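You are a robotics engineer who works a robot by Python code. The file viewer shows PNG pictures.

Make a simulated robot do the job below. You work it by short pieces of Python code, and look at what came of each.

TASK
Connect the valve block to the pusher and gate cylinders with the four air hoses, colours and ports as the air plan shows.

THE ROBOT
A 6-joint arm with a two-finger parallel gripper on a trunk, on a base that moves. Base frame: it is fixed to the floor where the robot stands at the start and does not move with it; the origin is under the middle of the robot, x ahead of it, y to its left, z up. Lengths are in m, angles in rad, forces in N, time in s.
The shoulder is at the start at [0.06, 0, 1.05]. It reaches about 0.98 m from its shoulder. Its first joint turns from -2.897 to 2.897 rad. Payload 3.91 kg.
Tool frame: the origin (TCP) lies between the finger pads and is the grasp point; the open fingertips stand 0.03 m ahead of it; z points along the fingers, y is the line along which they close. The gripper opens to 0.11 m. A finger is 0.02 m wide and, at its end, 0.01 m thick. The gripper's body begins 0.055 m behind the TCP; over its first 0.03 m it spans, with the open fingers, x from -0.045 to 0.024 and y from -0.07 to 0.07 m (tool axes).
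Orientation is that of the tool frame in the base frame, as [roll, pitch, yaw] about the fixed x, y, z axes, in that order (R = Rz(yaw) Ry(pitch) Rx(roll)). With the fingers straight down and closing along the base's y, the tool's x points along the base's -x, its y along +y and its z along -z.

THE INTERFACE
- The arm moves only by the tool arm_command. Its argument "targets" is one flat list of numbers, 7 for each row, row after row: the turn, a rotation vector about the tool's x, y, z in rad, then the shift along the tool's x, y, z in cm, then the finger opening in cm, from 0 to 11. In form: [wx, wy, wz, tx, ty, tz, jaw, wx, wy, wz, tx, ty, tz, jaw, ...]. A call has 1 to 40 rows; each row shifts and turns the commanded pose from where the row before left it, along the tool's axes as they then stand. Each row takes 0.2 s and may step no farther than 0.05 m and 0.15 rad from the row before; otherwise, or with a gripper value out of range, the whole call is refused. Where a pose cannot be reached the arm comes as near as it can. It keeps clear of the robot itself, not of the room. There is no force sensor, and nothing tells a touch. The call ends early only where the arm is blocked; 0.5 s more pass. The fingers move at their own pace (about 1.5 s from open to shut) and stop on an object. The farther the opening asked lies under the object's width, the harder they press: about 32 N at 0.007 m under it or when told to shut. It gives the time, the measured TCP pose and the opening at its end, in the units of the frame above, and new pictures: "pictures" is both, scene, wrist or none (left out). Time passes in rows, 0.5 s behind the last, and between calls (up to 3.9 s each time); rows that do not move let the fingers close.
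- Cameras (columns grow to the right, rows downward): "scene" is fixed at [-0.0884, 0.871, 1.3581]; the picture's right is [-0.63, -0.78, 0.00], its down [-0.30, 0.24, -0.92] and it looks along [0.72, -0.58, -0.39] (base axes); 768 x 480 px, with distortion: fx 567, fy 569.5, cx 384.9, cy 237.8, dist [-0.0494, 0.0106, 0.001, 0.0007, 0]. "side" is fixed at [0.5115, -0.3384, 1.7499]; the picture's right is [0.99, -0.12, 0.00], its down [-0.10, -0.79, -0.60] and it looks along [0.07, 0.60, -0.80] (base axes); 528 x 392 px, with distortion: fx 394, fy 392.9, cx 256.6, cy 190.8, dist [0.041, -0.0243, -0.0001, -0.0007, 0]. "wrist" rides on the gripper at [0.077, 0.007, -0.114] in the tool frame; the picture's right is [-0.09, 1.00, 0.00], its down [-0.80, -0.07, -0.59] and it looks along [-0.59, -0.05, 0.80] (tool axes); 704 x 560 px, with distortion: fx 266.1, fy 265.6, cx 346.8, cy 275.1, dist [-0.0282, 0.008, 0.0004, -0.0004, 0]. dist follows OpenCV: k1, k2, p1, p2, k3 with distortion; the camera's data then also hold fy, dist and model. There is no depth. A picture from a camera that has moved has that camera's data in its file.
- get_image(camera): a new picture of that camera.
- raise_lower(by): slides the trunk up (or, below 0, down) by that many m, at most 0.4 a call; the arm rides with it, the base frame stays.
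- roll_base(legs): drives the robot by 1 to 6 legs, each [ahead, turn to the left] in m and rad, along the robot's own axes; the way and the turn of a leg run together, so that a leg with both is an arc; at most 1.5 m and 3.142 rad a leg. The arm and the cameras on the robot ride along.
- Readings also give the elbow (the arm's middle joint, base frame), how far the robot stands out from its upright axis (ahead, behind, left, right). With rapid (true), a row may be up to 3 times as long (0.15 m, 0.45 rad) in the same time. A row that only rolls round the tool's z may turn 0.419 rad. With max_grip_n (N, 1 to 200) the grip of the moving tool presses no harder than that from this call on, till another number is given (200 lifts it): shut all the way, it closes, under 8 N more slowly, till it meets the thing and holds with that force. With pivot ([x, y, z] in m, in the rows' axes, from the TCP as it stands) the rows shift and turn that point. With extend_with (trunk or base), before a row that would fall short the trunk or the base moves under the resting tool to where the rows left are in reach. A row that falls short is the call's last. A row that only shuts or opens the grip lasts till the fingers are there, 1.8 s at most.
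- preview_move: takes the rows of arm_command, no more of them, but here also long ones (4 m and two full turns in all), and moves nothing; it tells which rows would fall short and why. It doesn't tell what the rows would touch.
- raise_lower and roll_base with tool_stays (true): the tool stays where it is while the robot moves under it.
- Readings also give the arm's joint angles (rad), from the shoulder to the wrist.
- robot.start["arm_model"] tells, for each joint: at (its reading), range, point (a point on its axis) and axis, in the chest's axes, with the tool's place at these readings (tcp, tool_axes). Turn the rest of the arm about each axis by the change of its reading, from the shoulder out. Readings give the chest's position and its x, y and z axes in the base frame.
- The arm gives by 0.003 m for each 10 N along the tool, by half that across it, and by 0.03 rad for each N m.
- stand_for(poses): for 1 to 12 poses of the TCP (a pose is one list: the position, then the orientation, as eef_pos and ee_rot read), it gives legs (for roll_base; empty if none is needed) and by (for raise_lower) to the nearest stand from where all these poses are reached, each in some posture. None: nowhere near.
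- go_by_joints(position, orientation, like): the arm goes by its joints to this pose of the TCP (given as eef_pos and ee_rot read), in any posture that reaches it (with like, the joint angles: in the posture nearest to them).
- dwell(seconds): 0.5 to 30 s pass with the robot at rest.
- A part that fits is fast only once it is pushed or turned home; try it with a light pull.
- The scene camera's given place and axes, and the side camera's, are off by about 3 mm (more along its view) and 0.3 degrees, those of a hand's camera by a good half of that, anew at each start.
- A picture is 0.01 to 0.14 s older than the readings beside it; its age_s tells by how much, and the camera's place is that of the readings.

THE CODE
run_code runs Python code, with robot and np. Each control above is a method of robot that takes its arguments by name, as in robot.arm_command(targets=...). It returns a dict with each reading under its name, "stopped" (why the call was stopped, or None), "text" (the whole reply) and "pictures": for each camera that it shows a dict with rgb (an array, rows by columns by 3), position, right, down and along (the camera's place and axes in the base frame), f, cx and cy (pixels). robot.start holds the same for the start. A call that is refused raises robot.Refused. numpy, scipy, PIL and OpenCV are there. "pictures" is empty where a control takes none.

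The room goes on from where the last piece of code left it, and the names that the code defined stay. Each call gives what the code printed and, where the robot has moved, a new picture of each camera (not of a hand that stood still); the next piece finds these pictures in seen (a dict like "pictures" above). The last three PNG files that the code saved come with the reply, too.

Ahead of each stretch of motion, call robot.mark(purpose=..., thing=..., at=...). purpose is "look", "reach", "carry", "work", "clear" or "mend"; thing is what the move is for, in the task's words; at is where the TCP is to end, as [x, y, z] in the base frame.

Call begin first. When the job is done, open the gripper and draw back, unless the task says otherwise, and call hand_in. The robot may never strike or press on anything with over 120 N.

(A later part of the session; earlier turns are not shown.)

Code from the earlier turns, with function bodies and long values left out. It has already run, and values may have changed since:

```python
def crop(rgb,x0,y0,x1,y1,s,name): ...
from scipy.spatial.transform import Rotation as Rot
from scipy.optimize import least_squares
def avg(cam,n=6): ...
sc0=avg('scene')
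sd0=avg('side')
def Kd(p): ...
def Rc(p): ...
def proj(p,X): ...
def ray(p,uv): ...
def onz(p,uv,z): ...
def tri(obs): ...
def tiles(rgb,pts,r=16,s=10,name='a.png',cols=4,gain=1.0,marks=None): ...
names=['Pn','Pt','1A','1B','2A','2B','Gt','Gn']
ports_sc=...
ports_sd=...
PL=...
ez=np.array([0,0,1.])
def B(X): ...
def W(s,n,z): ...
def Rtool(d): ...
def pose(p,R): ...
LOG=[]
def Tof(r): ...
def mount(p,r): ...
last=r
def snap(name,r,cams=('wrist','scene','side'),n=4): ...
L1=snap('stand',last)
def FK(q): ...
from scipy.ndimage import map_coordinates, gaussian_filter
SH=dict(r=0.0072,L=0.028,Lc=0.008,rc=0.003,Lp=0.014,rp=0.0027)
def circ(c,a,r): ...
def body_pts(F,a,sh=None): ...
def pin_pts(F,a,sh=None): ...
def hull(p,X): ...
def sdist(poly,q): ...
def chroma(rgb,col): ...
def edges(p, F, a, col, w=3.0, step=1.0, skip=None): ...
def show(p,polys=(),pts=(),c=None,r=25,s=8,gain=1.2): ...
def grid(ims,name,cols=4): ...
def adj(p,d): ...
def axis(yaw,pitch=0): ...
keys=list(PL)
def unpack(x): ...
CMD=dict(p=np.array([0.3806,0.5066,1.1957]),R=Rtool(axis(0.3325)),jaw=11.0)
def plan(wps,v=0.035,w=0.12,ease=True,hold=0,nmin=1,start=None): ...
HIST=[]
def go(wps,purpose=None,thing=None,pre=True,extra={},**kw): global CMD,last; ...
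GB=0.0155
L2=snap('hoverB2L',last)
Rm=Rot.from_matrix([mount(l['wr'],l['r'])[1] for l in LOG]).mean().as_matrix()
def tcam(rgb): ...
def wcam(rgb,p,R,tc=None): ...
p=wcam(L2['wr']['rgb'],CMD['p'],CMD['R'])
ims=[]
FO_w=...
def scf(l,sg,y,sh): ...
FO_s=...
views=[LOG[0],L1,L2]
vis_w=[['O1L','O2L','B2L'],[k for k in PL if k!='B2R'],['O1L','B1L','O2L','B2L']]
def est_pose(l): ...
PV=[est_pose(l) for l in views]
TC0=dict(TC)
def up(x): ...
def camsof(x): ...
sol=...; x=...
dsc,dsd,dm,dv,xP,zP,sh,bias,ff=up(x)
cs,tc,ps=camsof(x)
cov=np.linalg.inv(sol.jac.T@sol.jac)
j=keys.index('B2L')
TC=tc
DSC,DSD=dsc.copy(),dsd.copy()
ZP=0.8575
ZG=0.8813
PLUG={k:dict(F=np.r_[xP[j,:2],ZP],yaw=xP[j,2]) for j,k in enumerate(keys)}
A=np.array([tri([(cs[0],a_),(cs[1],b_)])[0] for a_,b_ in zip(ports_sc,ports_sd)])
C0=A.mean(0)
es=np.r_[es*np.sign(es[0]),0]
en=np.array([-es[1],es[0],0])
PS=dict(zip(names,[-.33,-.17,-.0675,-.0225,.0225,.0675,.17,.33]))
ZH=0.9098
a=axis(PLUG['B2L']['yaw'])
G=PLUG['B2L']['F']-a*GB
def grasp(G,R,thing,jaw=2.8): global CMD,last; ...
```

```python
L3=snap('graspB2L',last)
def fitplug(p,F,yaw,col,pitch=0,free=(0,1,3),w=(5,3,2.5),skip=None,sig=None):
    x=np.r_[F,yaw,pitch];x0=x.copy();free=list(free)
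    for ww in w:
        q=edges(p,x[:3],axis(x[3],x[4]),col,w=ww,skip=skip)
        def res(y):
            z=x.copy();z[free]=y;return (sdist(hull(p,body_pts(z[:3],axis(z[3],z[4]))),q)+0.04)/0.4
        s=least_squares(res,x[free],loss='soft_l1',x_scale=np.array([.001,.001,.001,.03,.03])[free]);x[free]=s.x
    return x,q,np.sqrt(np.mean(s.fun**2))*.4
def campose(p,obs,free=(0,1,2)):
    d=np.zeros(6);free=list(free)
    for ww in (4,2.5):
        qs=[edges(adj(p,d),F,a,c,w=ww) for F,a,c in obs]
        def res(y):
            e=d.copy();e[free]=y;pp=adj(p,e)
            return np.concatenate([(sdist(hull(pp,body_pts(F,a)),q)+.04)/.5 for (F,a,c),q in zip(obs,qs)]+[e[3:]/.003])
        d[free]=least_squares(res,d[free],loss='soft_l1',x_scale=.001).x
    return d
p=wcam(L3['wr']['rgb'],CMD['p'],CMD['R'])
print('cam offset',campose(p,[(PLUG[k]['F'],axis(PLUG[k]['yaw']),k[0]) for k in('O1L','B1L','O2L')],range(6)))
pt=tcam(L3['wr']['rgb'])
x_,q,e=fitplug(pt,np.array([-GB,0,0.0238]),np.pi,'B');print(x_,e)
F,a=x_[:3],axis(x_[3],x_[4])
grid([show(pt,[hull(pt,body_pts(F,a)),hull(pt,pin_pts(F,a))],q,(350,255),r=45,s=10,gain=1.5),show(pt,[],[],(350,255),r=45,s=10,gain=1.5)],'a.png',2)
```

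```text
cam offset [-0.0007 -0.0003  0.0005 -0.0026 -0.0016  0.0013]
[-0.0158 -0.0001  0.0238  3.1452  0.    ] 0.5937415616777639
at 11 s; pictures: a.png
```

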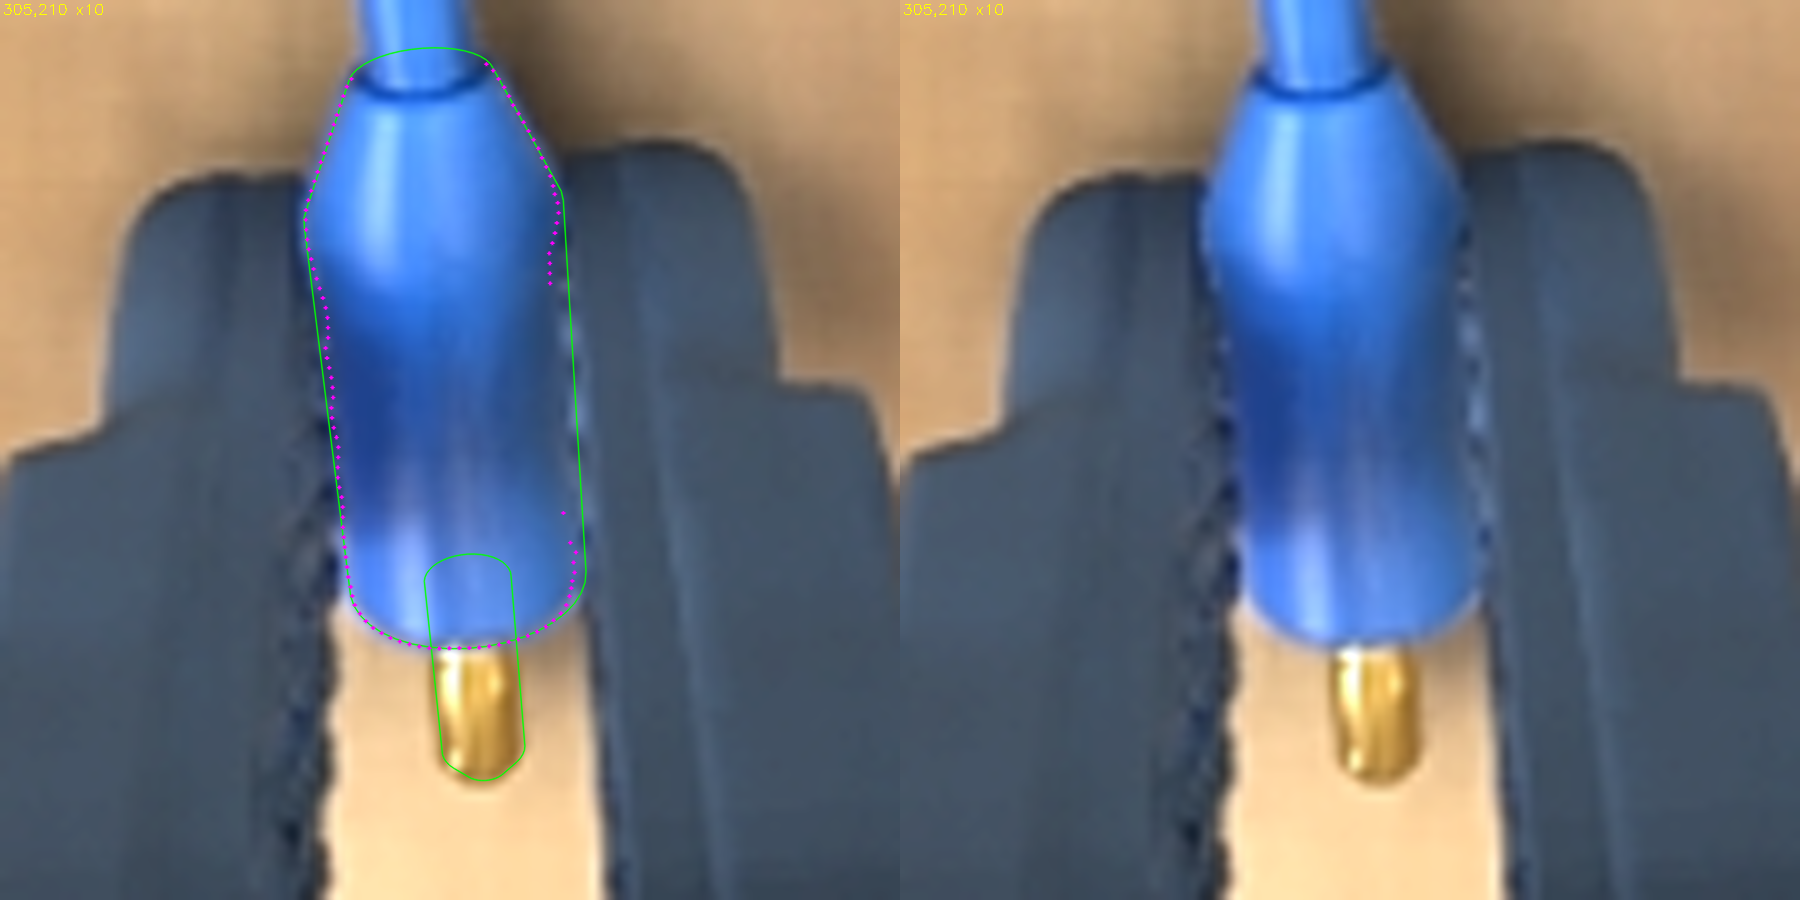

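```python
RP=Rtool(en)
def Rmix(R0,R1,f): return Rot.from_rotvec(Rot.from_matrix(R1@R0.T).as_rotvec()*f).as_matrix()@R0
def carry(port,thing,gap=0.006,Ft=(-0.0158,0,0.024),h=0.975,back=0.10,via=None):
    R0=CMD['R'];p0=CMD['p']
    T=W(PS[port],-(gap+SH['Lp']),ZH)-RP@np.array(Ft)
    b0=B(p0);bt=B(T)
    w1=(W(b0[0]+0.04*(bt[0]-b0[0]),b0[1],b0[2]+0.04),Rmix(R0,RP,0.02),0)
    w2=(W(b0[0]+0.45*(bt[0]-b0[0]),min(b0[1]+0.4*(bt[1]-b0[1]),-back) if via is None else via,h),Rmix(R0,RP,0.45),0)
    w3=(W(bt[0],bt[1]-0.025,bt[2]+0.015),RP,0)
    return go([w1,w2,w3,(T,RP,0)],'carry',thing,v=0.03)
r=carry('1A','blue air hose to valve port 1A')
```

```text
preview: every row is in reach
18 rows; stopped: None t 15.1 cmd [0.7233 0.4078 0.9338] read-cmd mm [-1.4735  0.9962  0.4   ] rot [-0.0004 -0.0043 -0.0023] open 0.0134 q [-0.126, 0.613, 0.0, 1.679, -0.002, 0.846, 0.176] chest z 1.0496
at 15 s; pictures: scene, wrist, side
```

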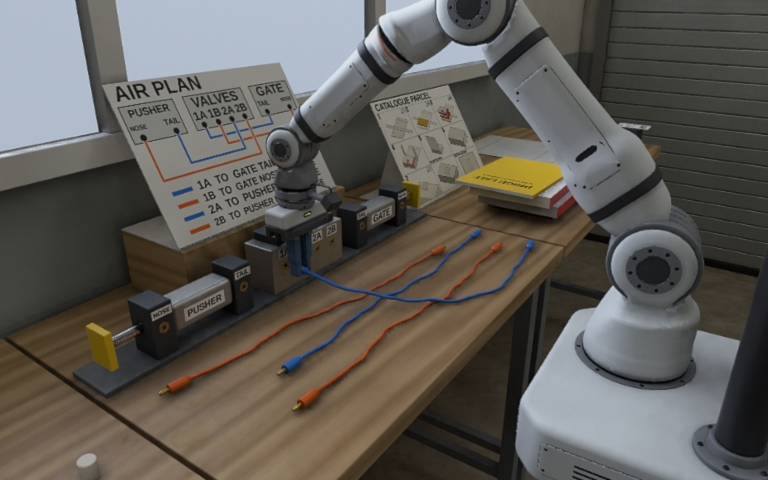

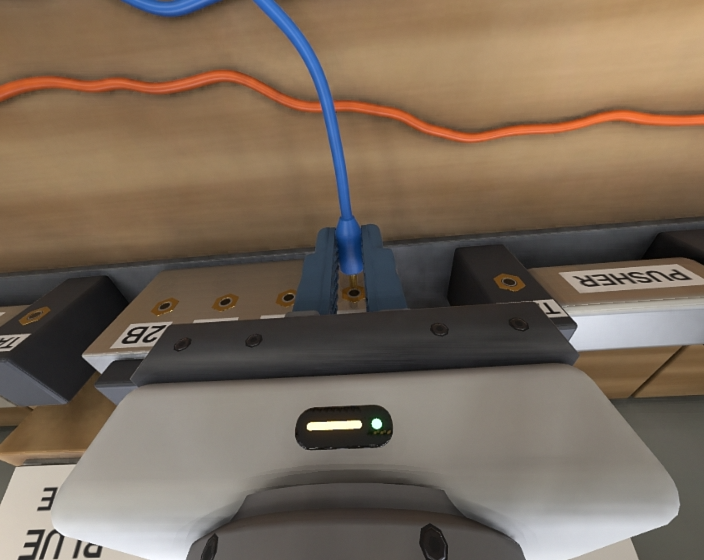

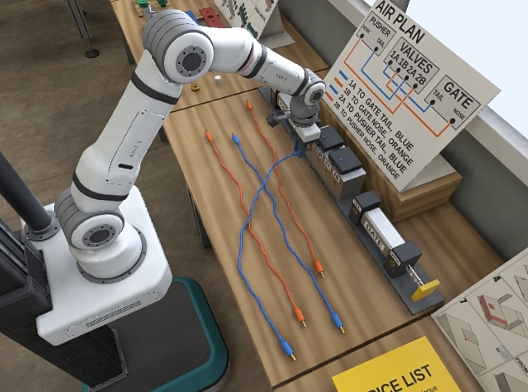

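```python
L4=snap('pre1A',last)
p=wcam(L4['wr']['rgb'],CMD['p'],CMD['R']);pt=tcam(L4['wr']['rgb'])
x_,q,e=fitplug(pt,np.array([-GB,0,0.024]),np.pi,'B');print(x_,e)
F,a=x_[:3],axis(x_[3],x_[4])
ims=[show(pt,[hull(pt,body_pts(F,a)),hull(pt,pin_pts(F,a))],proj(p,W(PS['1A'],0,ZH)),(350,265),r=50,s=9,gain=1.5),show(pt,[],[],(352,285),r=25,s=18,gain=1.5)]
grid(ims,'a.png',2)
ims=[]
for n in ['Gt','2B','2A','1B','1A','Pt']:
    uv=proj(p,W(PS[n],0,ZH));ims.append(show(p,[proj(p,circ(W(PS[n],0,ZH),en,0.003))],uv,uv[0],r=20,s=12,gain=1.5))
grid(ims,'b.png',3)
sc=adj(L4['sc'],DSC);Fw=CMD['p']+CMD['R']@F;aw=CMD['R']@a
grid([show(sc,[hull(sc,body_pts(Fw,aw)),hull(sc,pin_pts(Fw,aw))],proj(sc,W(PS['1A'],0,ZH)),proj(sc,Fw)[0],r=20,s=18,gain=2),show(sc,[],[],proj(sc,Fw)[0],r=20,s=18,gain=2)],'c.png',2)
```

```text
[-0.016  -0.0002  0.024   3.1427  0.    ] 0.7069236276861384
at 15 s; pictures: a.png, b.png, c.png
```

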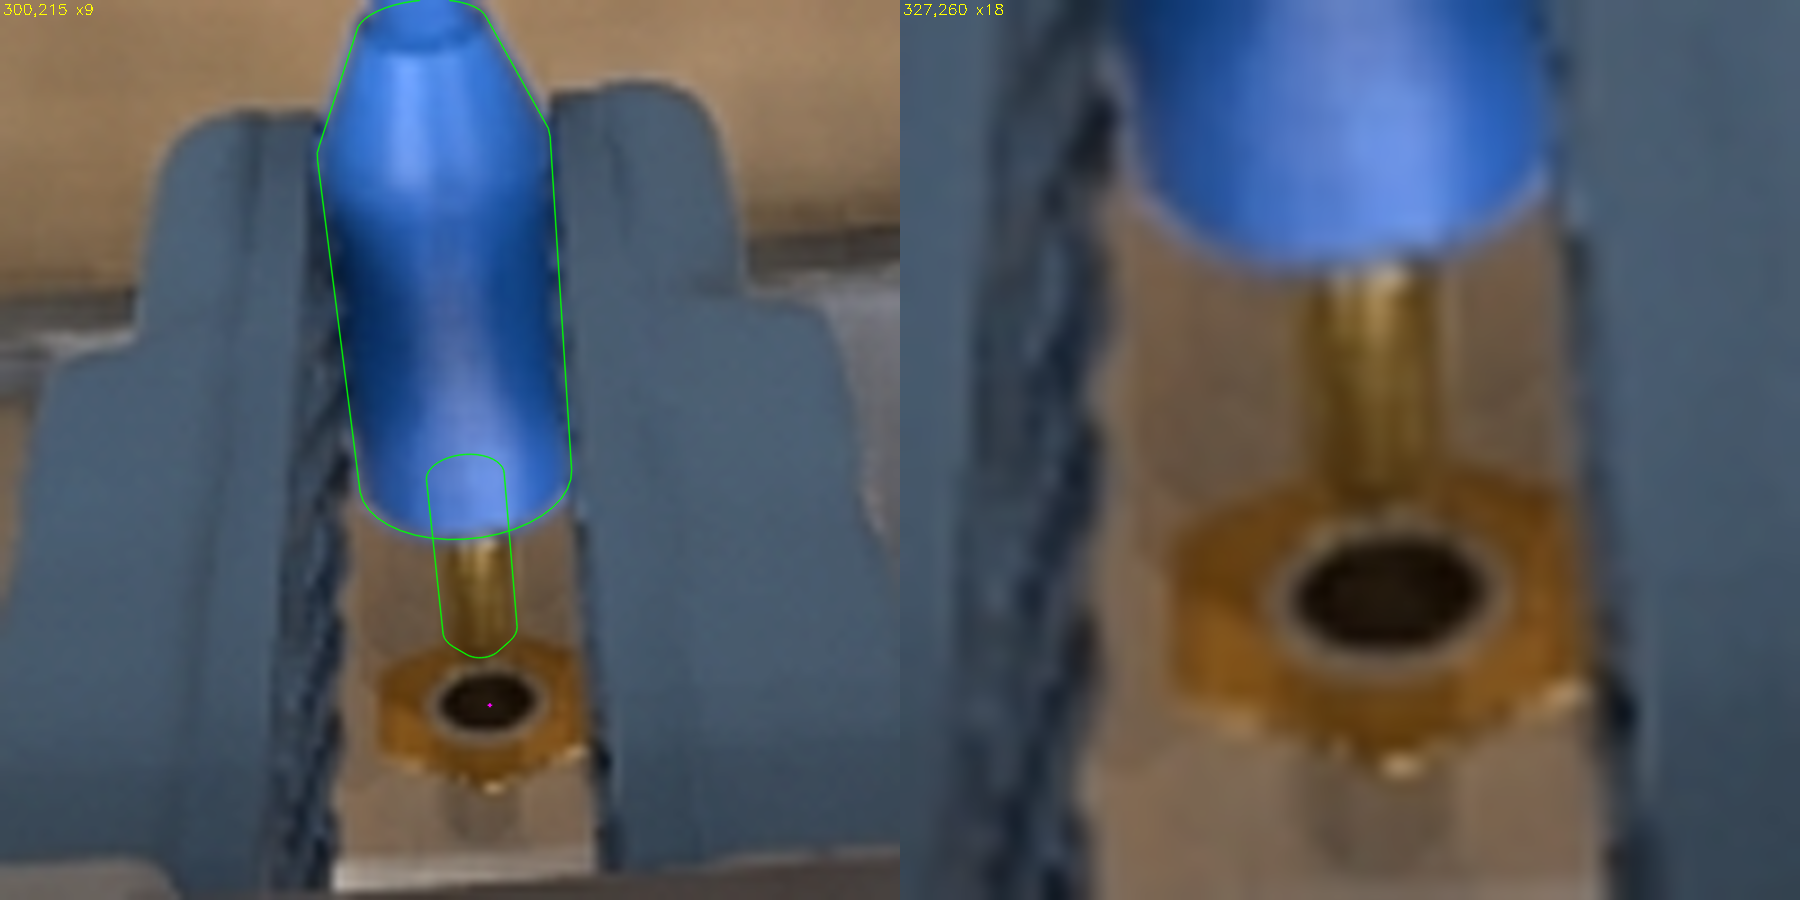

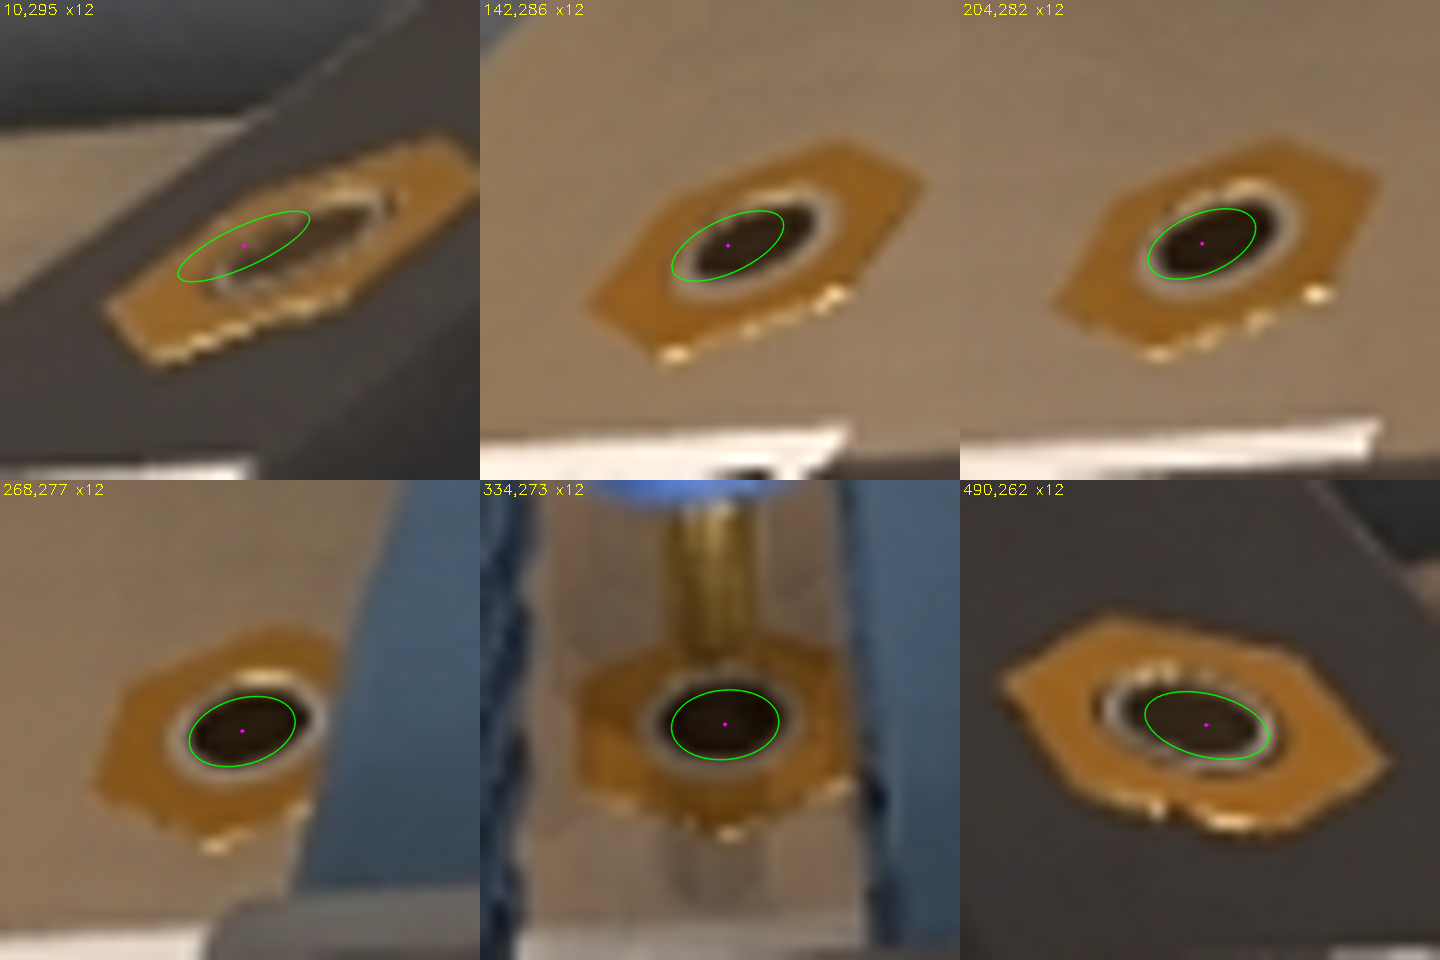

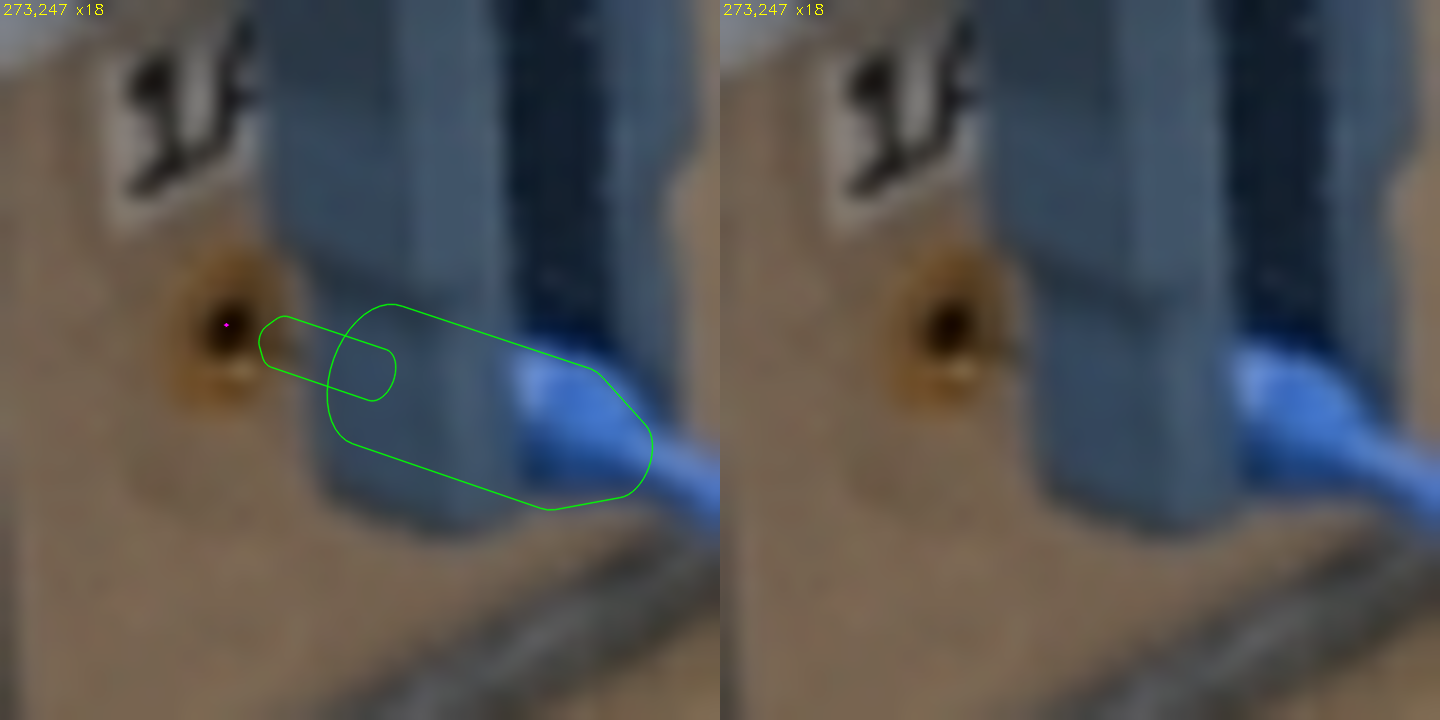

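```python
def portfit(p,n,rad=0.0032,win=6):
    # matched filter: dark disc inside a lighter ring
    g=p['rgb'].astype(float).mean(2);c=W(PS[n],0,ZH);c0=proj(p,c)[0]
    inn=np.vstack([proj(p,circ(c,en,rad*f))-c0 for f in(.3,.6,.85)]);out=np.vstack([proj(p,circ(c,en,rad*f))-c0 for f in(1.2,1.3)])
    def sc_(d):
        a=map_coordinates(g,(inn+c0+d).T[::-1],order=1);b=map_coordinates(g,(out+c0+d).T[::-1],order=1)
        b=np.minimum(b,np.percentile(b,60))
        return a.mean()-b.mean()
    best=min(((sc_(np.array([i,j])),i,j) for i in np.arange(-win,win+.1,.5) for j in np.arange(-win,win+.1,.5)))
    d=np.array(best[1:]);best=min(((sc_(d+[i,j]),*(d+[i,j])) for i in np.arange(-.6,.61,.1) for j in np.arange(-.6,.61,.1)))
    return c0+np.array(best[1:]),best[0]
def pnp(p,ns,sr=0.002,st=0.0015):
    uv={n:portfit(p,n)[0] for n in ns}
    def res(d):
        pp=adj(p,d);return np.concatenate([(proj(pp,W(PS[n],0,ZH))[0]-uv[n])/.25 for n in ns]+[d[3:]/sr,d[:3]/st])
    s=least_squares(res,np.zeros(6),x_scale=.001);return s.x,uv,s.fun[:-6]*.25
d,uv,e=pnp(p,['Gt','2B','2A','1A','Pt'],st=0.01)
print('cam offset s,n,z mm',np.array([d[:3]@es,d[:3]@en,d[2]])*1000,d[3:],e,uv,sep='\n')
pp=adj(p,d);Rt=Rc(pp).T@Rc(TC);tt=pp['position']-Rt@TC['position']
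print('tool',B(tt),'cmd',B(CMD['p']),'read',B(est_pose(L4)[0]))
print('pin tip',B(tt+Rt@(F+a*SH['Lp'])),'port',PS['1A'],ZH)
for l,h in zip((L2,L3,L4),HIST): print(B(est_pose(l)[0])-B(h[0]['p']),Rot.from_matrix(est_pose(l)[1]@h[0]['R'].T).as_rotvec(), (np.array(l['r']['chest axes']).T@FK(l['r']['joint angles'])[:3,3]+l['r']['chest position'])[2]-h[0]['p'][2])
grid([show(tcam(l['wr']['rgb']),[],[],(350,250),r=42,s=10,gain=1.5) for l in (L3,L4)],'a.png',2)
```

```text
cam offset s,n,z mm
[-0.7632 -1.0333  1.6354]
[-0.0016 -0.0005 -0.0033]
[-0.1457 -0.0047  0.0925 -0.0499  0.0378  0.0148  0.1344 -0.0704 -0.1249  0.1051]
{'Gt': array([ 34.4729, 314.806 ]), '2B': array([164.3745, 305.7688]), '2A': array([225.0809, 301.4972]), '1A': array([353.6321, 292.5648]), 'Pt': array([508.5306, 281.322 ])}
tool [-0.0678 -0.0379  0.9354] cmd [-0.0675 -0.0368  0.9338] read [-0.067  -0.0375  0.9351]
pin tip [-0.0675 -0.0068  0.9114] port -0.0675 0.9098
[-0.      0.0001 -0.0003] [-0.0032 -0.0019 -0.0008] -0.000662369534443541
[-0.0004  0.0003  0.0001] [-0.0031 -0.0026  0.001 ] -0.0004442295899351745
[ 0.0005 -0.0007  0.0013] [-0.0005 -0.0034 -0.0029] 0.0004409827531346444
at 15 s; pictures: a.png
```

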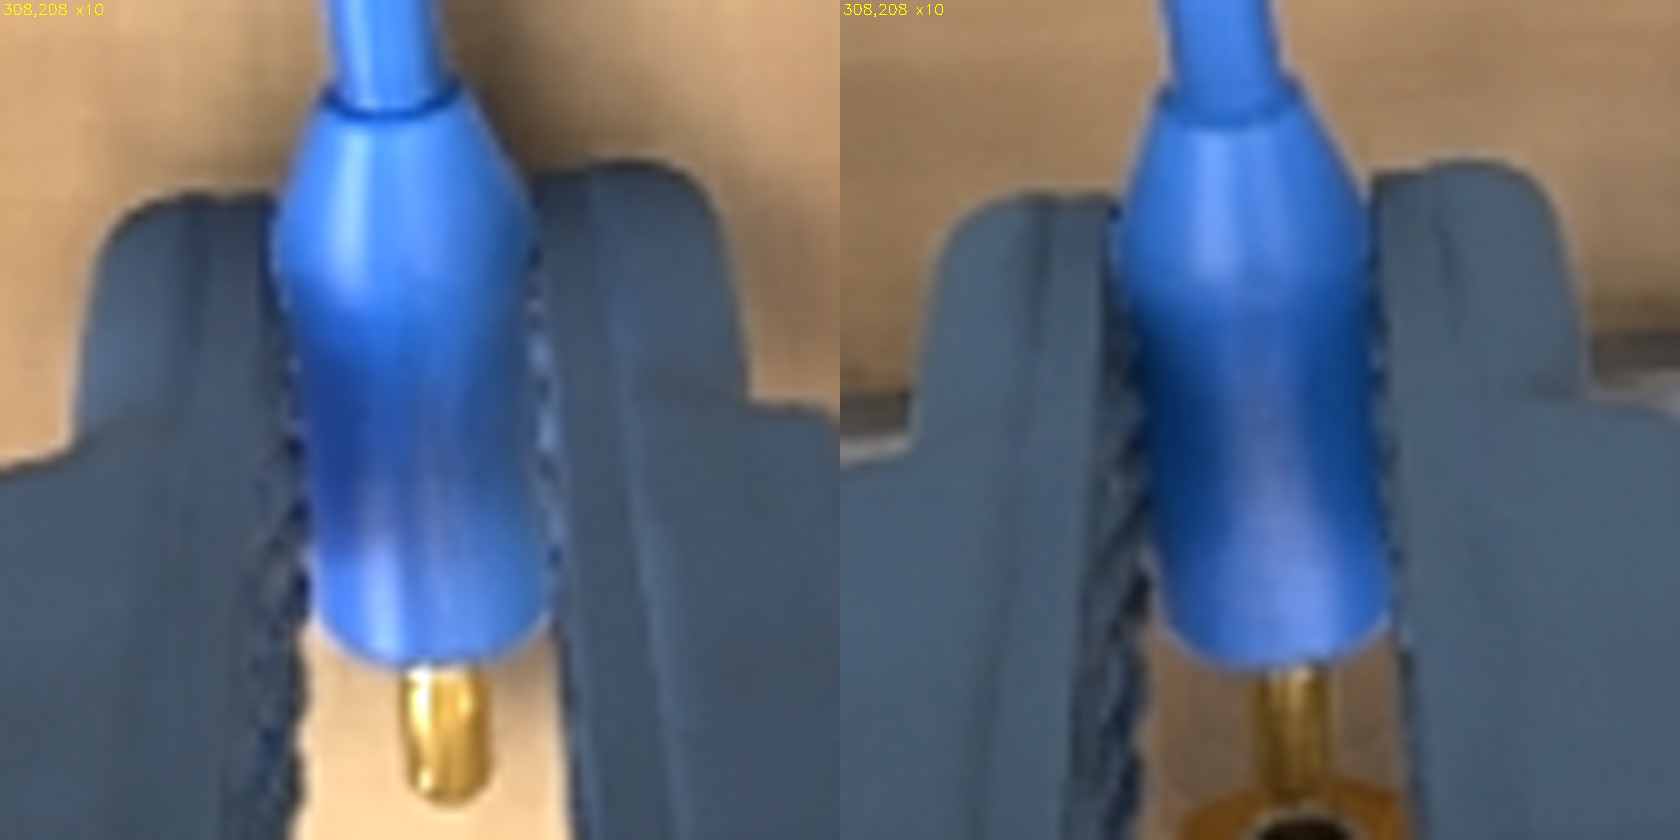

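```python
def rowsto(pts,jaws=None):
    p,R=CMD['p'].copy(),CMD['R'];rows=[]
    for i,q in enumerate(pts):
        rows.append([0,0,0,*(R.T@(q-p)*100),CMD['jaw'] if jaws is None else jaws[i]]);p=np.array(q)
    return np.array(rows),dict(p=p,R=R,jaw=rows[-1][6])
def run(rows,end,purpose,thing):
    global CMD,last
    robot.mark(purpose=purpose,thing=thing,at=[float(x) for x in end['p']])
    r=robot.arm_command(targets=[float(x) for x in np.ravel(rows)]);CMD=end;last=r;t,Rr=Tof(r)
    HIST.append((dict(CMD),{k:v for k,v in r.items() if k!='pictures'}))
    dd=(t-CMD['p'])*1000
    print('stopped:',r['stopped'],'t',r['time_s'],'cmd',B(CMD['p']),'read-cmd s,n,z mm',np.array([dd@es,dd@en,dd[2]]).round(1),'rot',Rot.from_matrix(Rr@CMD['R'].T).as_rotvec(),'open',r['opening'])
    return r
def push(ds,dz,dist,thing):
    p0=CMD['p'];lat=es*ds+ez*dz
    n=int(np.ceil((dist-0.003)/0.004))
    pts=[p0+lat*.7+en*.001,p0+lat+en*.003]+[p0+lat+en*(.003+(dist-.003)*(i+1)/n) for i in range(n)]
    return run(*rowsto(pts),'work',thing)
push(0,-0.0011,0.0235,'blue air hose into valve port 1A')
def check(name,ns,col,Fz=0.0242,gain=1.5,fn='a.png'):
    l=snap(name,last);p=wcam(l['wr']['rgb'],CMD['p'],CMD['R']);pt=tcam(l['wr']['rgb'])
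    x_,q,e=fitplug(pt,np.array([-GB,0,Fz]),np.pi,col);F,a=x_[:3],axis(x_[3],x_[4])
    d,uv,e2=pnp(p,ns,st=0.004);pp=adj(p,d);Rt=Rc(pp).T@Rc(TC);tt=pp['position']-Rt@TC['position']
    print('plug in hand',x_,round(e,2),'| pnp res',e2.round(2),'rot',d[3:])
    print('tool',B(tt),'cmd',B(CMD['p']),'read',B(est_pose(l)[0]))
    print('plug face',B(tt+Rt@F),'pin tip',B(tt+Rt@(F+a*SH['Lp'])))
    sc=adj(l['sc'],DSC);Fw=tt+Rt@F
    grid([show(pt,[hull(pt,body_pts(F,a))],list(uv.values()),(350,262),r=50,s=7,gain=gain),show(pt,[],[],(350,275),r=25,s=14,gain=gain),show(sc,[],[],proj(sc,Fw)[0],r=25,s=14,gain=2)],fn,3)
    return l,tt,Rt,F,a
o=check('in1A',['Gt','2B','2A','Pt'],'B')
```

```text
stopped: None t 17.0 cmd [-0.0675 -0.0133  0.9327] read-cmd s,n,z mm [ 0.1 -5.   1.3] rot [-0.0041  0.0082 -0.0043] open 0.0134
plug in hand [-0.0163  0.0002  0.0242  3.1284  0.    ] 0.68 | pnp res [ 1.54  0.56 -2.37 -0.47  0.21 -0.45  0.57  0.35] rot [0.0216 0.0066 0.0153]
tool [-0.0648 -0.0191  0.9339] cmd [-0.0675 -0.0133  0.9327] read [-0.0669 -0.018   0.9343]
plug face [-0.0658 -0.0028  0.9097] pin tip [-0.0662  0.0121  0.9097]
at 17 s; pictures: scene, wrist, side
```

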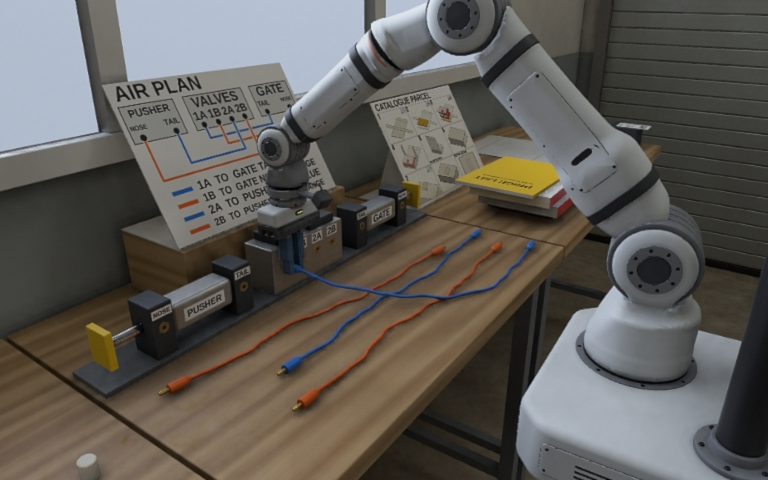

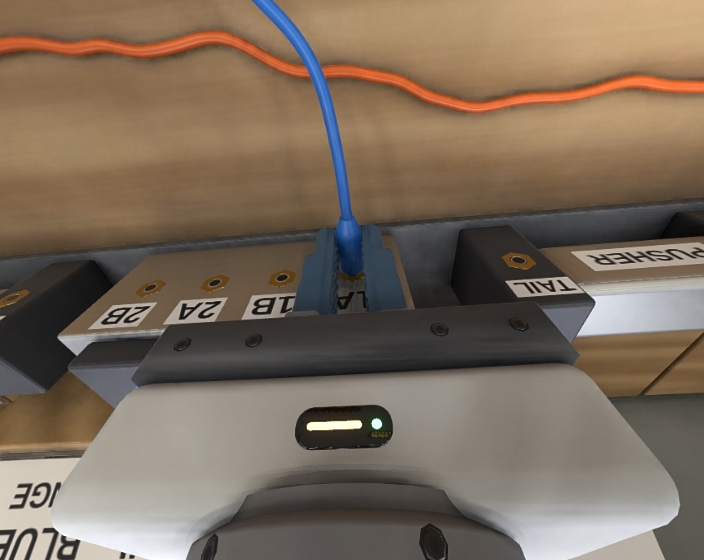

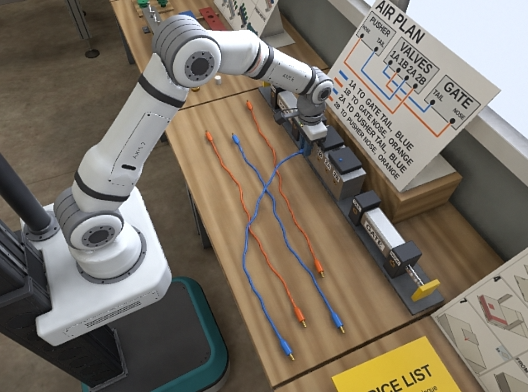

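```python
def analyse(l,ns,col,Fz=0.0242,gain=1.5,fn='a.png',port=None):
    p=wcam(l['wr']['rgb'],*est_pose(l));pt=tcam(l['wr']['rgb'])
    x_,q,e=fitplug(pt,np.array([-GB,0,Fz]),np.pi,col);F,a=x_[:3],axis(x_[3],x_[4])
    d,uv,e2=pnp(p,ns,st=0.002,sr=0.0015);pp=adj(p,d);Rt=Rc(pp).T@Rc(TC);tt=pp['position']-Rt@TC['position']
    rv=Rot.from_matrix(Rt@RP.T).as_rotvec()
    print('plug in hand',x_,round(e,2),'| pnp res',e2.round(2),'tool rot about s,n,z',np.array([rv@es,rv@en,rv[2]]))
    print('tool',B(tt),'cmd',B(CMD['p']),'read',B(est_pose(l)[0]))
    print('plug face',B(tt+Rt@F),'pin tip',B(tt+Rt@(F+a*SH['Lp'])))
    sc=adj(l['sc'],DSC);Fw=tt+Rt@F
    grid([show(pt,[hull(pt,body_pts(F,a))],list(uv.values()),(350,262),r=50,s=7,gain=gain),show(pt,[],[],(350,275),r=25,s=14,gain=gain),show(sc,[],[],proj(sc,Fw)[0],r=25,s=14,gain=2)],fn,3)
    return dict(l=l,t=tt,R=Rt,F=F,a=a,cam=pp)
o=analyse(LOG[-1],['2B','2A','1B','Pt'],'B')
```

```text
plug in hand [-0.0163  0.0002  0.0242  3.1284  0.    ] 0.68 | pnp res [-0.13  0.04  0.11  0.05  0.05 -0.05 -0.03 -0.05] tool rot about s,n,z [-0.0099 -0.0031 -0.0039]
tool [-0.0676 -0.0194  0.934 ] cmd [-0.0675 -0.0133  0.9327] read [-0.0669 -0.018   0.9343]
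plug face [-0.0677 -0.0033  0.9096] pin tip [-0.0678  0.0117  0.9095]
at 17 s; pictures: none, as the robot has not moved
```

```python
def view(o,port,fn='a.png',gain=1.6):
    l=o['l'];pt=tcam(l['wr']['rgb']);pp=o['cam'];sc=adj(l['sc'],DSC);c=W(PS[port],0,ZH)
    grid([show(pt,[hull(pt,body_pts(o['F'],o['a'])),proj(pp,circ(c,en,0.0032))],[],(350,272),r=25,s=12,gain=gain),show(pt,[],[],(350,272),r=25,s=12,gain=gain),show(sc,[],[],proj(sc,c-en*.01)[0],r=25,s=12,gain=2)],fn,3)
view(o,'1A')
print(last['joint angles'],HIST[-2][1]['joint angles'])
```

```text
[-0.12, 0.661, 0.0, 1.593, 0.0, 0.897, 0.168] [-0.126, 0.613, 0.0, 1.679, -0.002, 0.846, 0.176]
at 17 s; pictures: a.png
```

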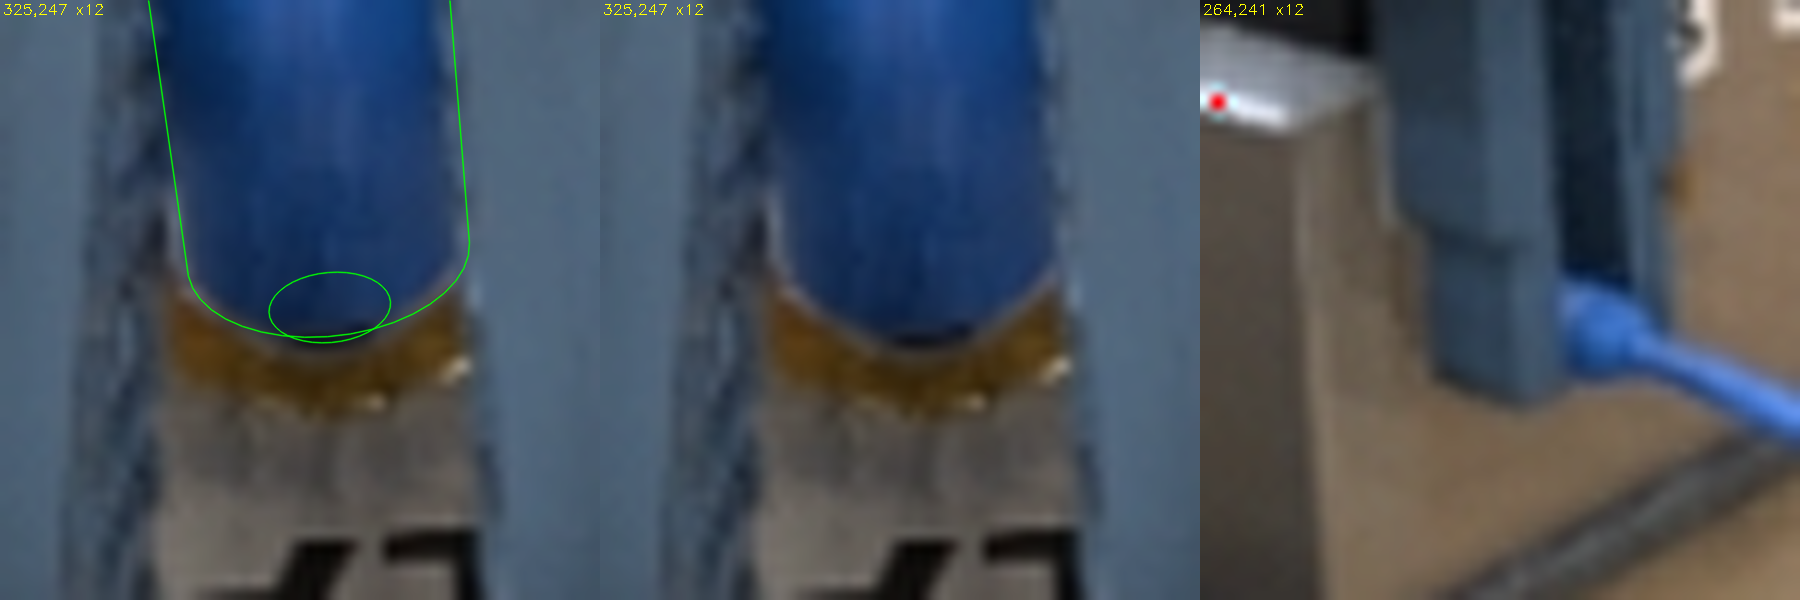

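```python
p0=CMD['p'];run(*rowsto([p0+en*.002,p0+en*.004]),'work','blue air hose into valve port 1A')
o=analyse(snap('in1A_2',last),['2B','2A','1B','Pt'],'B',fn='tmp.jpg');view(o,'1A')
```

```text
stopped: None t 17.6 cmd [-0.0675 -0.0093  0.9327] read-cmd s,n,z mm [-0.2 -5.8  0.6] rot [-0.0041  0.0082 -0.0043] open 0.0134
plug in hand [-0.0157 -0.0006  0.0242  3.1555  0.    ] 0.65 | pnp res [-0.12 -0.    0.02  0.03  0.15 -0.05 -0.05  0.02] tool rot about s,n,z [-0.0096 -0.0033 -0.0037]
tool [-0.0677 -0.0154  0.934 ] cmd [-0.0675 -0.0093  0.9327] read [-0.0668 -0.0147  0.9336]
plug face [-0.067   0.0001  0.9096] pin tip [-0.0667  0.0151  0.9095]
at 18 s; pictures: scene, wrist, side, a.png
```

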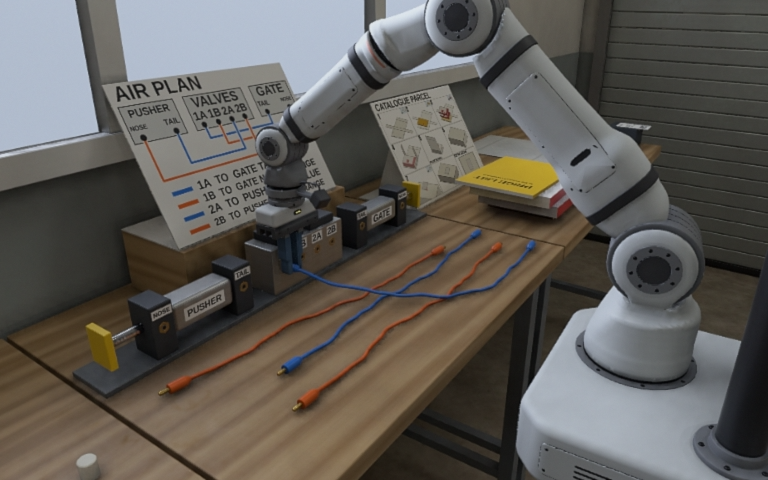

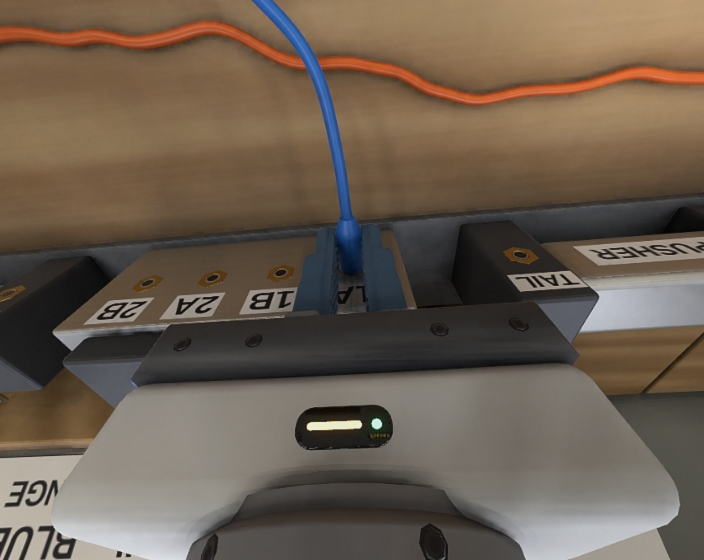

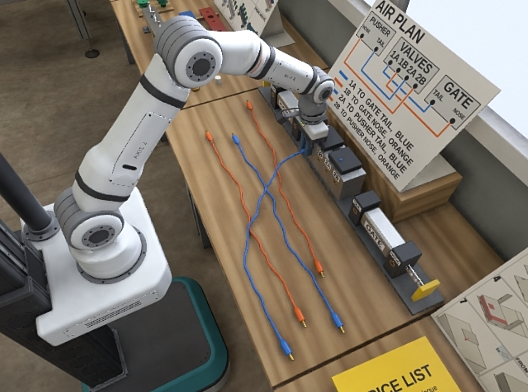

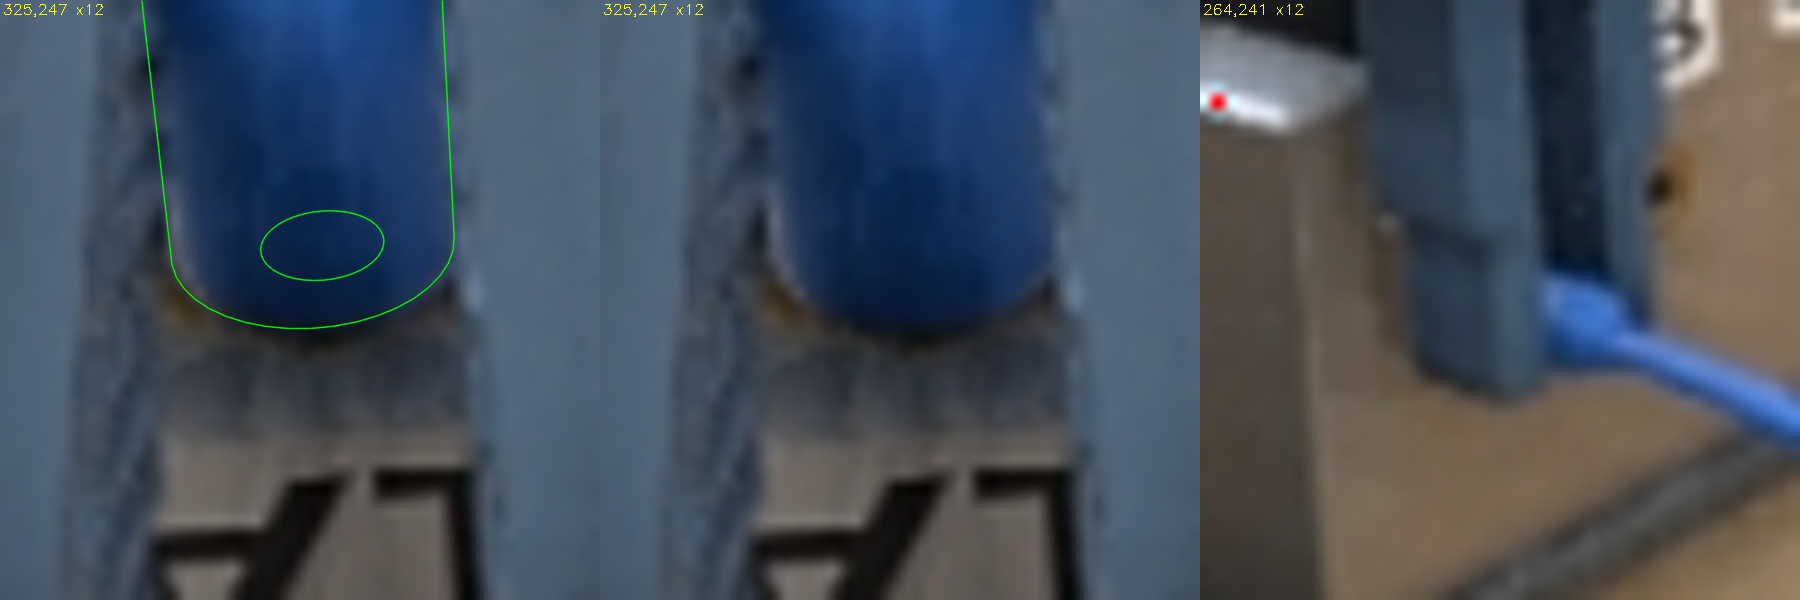

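```python
p0=CMD['p'];run(*rowsto([p0+en*.0015,p0+en*.003]),'work','blue air hose into valve port 1A')
o=analyse(snap('in1A_3',last),['2B','2A','1B','Pt'],'B',fn='tmp.jpg');view(o,'1A')
```

```text
stopped: None t 18.3 cmd [-0.0675 -0.0063  0.9327] read-cmd s,n,z mm [-0.1 -8.6  0.8] rot [-0.0055  0.013  -0.0013] open 0.0134
plug in hand [-0.0157 -0.0008  0.0242  3.1626  0.    ] 0.66 | pnp res [-0.1   0.03  0.02  0.    0.11 -0.03 -0.03 -0.01] tool rot about s,n,z [-0.0145 -0.0026 -0.0021]
tool [-0.0676 -0.0153  0.934 ] cmd [-0.0675 -0.0063  0.9327] read [-0.0665 -0.0143  0.9334]
plug face [-0.0667  0.      0.9096] pin tip [-0.0664  0.015   0.9094]
at 18 s; pictures: scene, wrist, side, a.png
```

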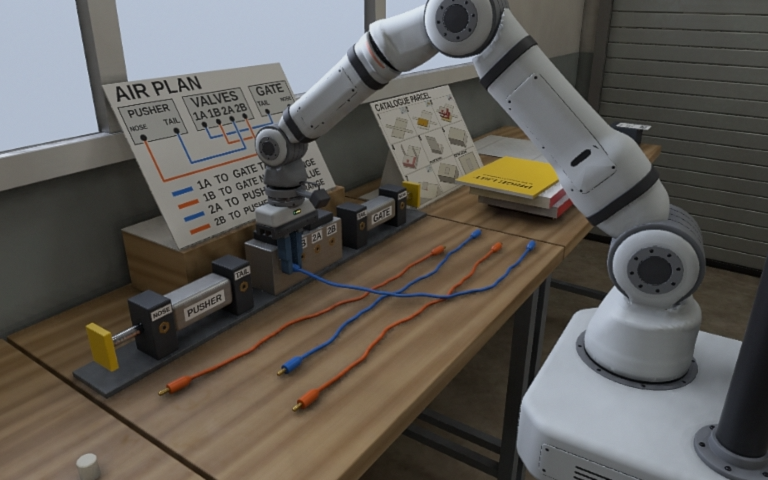

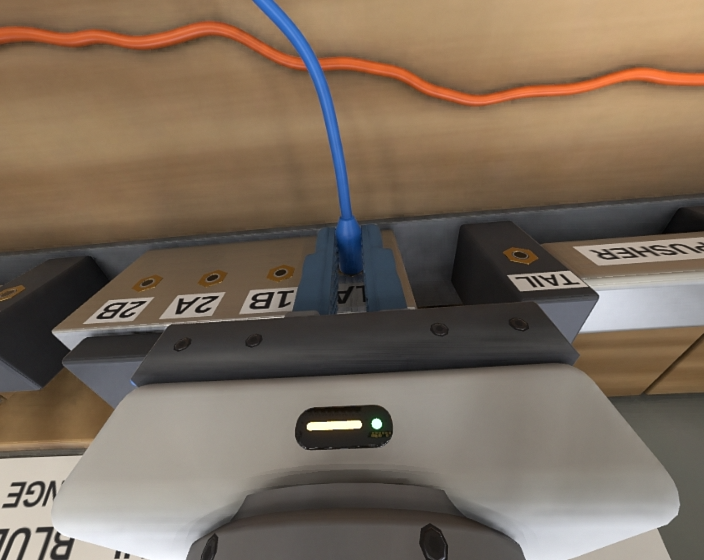

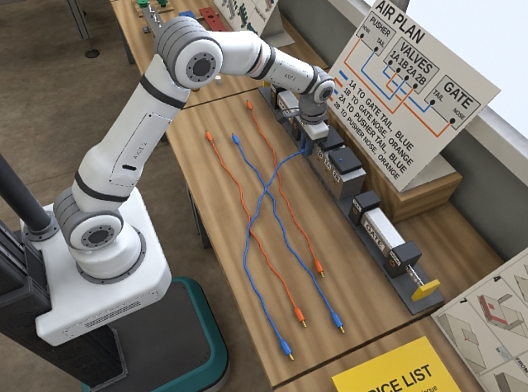

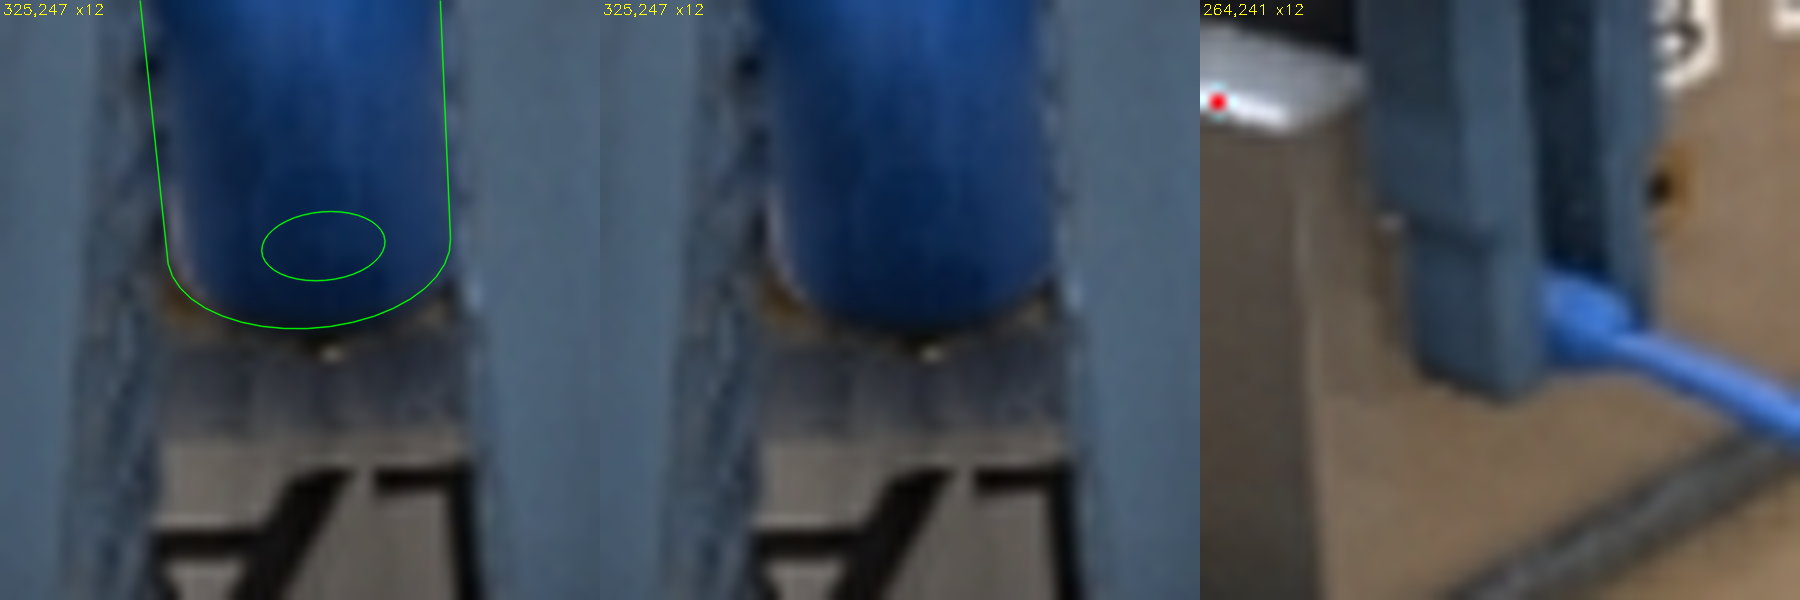

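```python
p0=CMD['p'];run(*rowsto([p0-en*.004,p0-en*.008,p0-en*.0108]),'work','blue air hose in valve port 1A, light pull')
o=analyse(snap('pull1A',last),['2B','2A','1B','Pt'],'B',fn='tmp.jpg');view(o,'1A')
l=LOG[-1];sd=adj(l['sd'],DSD);sc=adj(l['sc'],DSC)
def locate(k,uv_sd=None,F0=None,yaw0=None,cams=None,fn='b.png',r=25):
    if F0 is None: F0,yaw0=PLUG[k]['F'],PLUG[k]['yaw']
    x=np.r_[F0[:2],yaw0]
    for ww in(5,3,2.5):
        qs=[edges(p,np.r_[x[:2],ZP],axis(x[2]),k[0],w=ww) for p in cams]
        def res(y): return np.concatenate([(sdist(hull(p,body_pts(np.r_[y[:2],ZP],axis(y[2]))),q)+.08)/.4 for p,q in zip(cams,qs) if len(q)])
        s=least_squares(res,x,loss='soft_l1',x_scale=[.001,.001,.03]);x=s.x
    F=np.r_[x[:2],ZP];a=axis(x[2]);PLUG[k]=dict(F=F,yaw=x[2])
    print(k,F,B(F),'yaw',x[2],'rel. bench deg',np.degrees(np.arctan2(a@en,a@es)).round(1),'rms',np.sqrt(np.mean(s.fun**2))*.4)
    if fn: grid([show(p,[hull(p,body_pts(F,a)),hull(p,pin_pts(F,a))],q,proj(p,F-a*.01)[0],r=r,s=int(500/(2*r))) for p,q in zip(cams,qs)],fn,len(cams))
def guess(p,uvtip,uvend):
    t=onz(p,uvtip,ZP);e=onz(p,uvend,ZP);a=(t-e)/np.linalg.norm(t-e);return (t+e)/2+a*0.0095,np.arctan2(a[1],a[0])
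F0,y0=guess(sd,(294,359),(282,341));locate('B2R',F0=F0,yaw0=y0,cams=[sd,sc])
```

```text
stopped: None t 19.0 cmd [-0.0675 -0.0171  0.9327] read-cmd s,n,z mm [-0.1  1.6  0.4] rot [-0.     -0.0021 -0.0043] open 0.0134
plug in hand [-0.0158  0.0001  0.0242  3.13    0.    ] 0.61 | pnp res [-0.07 -0.02 -0.11  0.08  0.23 -0.02 -0.05 -0.04] tool rot about s,n,z [ 0.0033 -0.0017 -0.0033]
tool [-0.0676 -0.0157  0.9337] cmd [-0.0675 -0.0171  0.9327] read [-0.0661 -0.0142  0.9333]
plug face [-0.0676  0.0002  0.9095] pin tip [-0.0678  0.0152  0.9096]
B2R [ 0.6053 -0.1182  0.8575] [ 0.4034 -0.2992  0.8575] yaw -1.1711327383965422 rel. bench deg 6.4 rms 0.18025965005196845
at 19 s; pictures: scene, wrist, side, a.png, b.png
```

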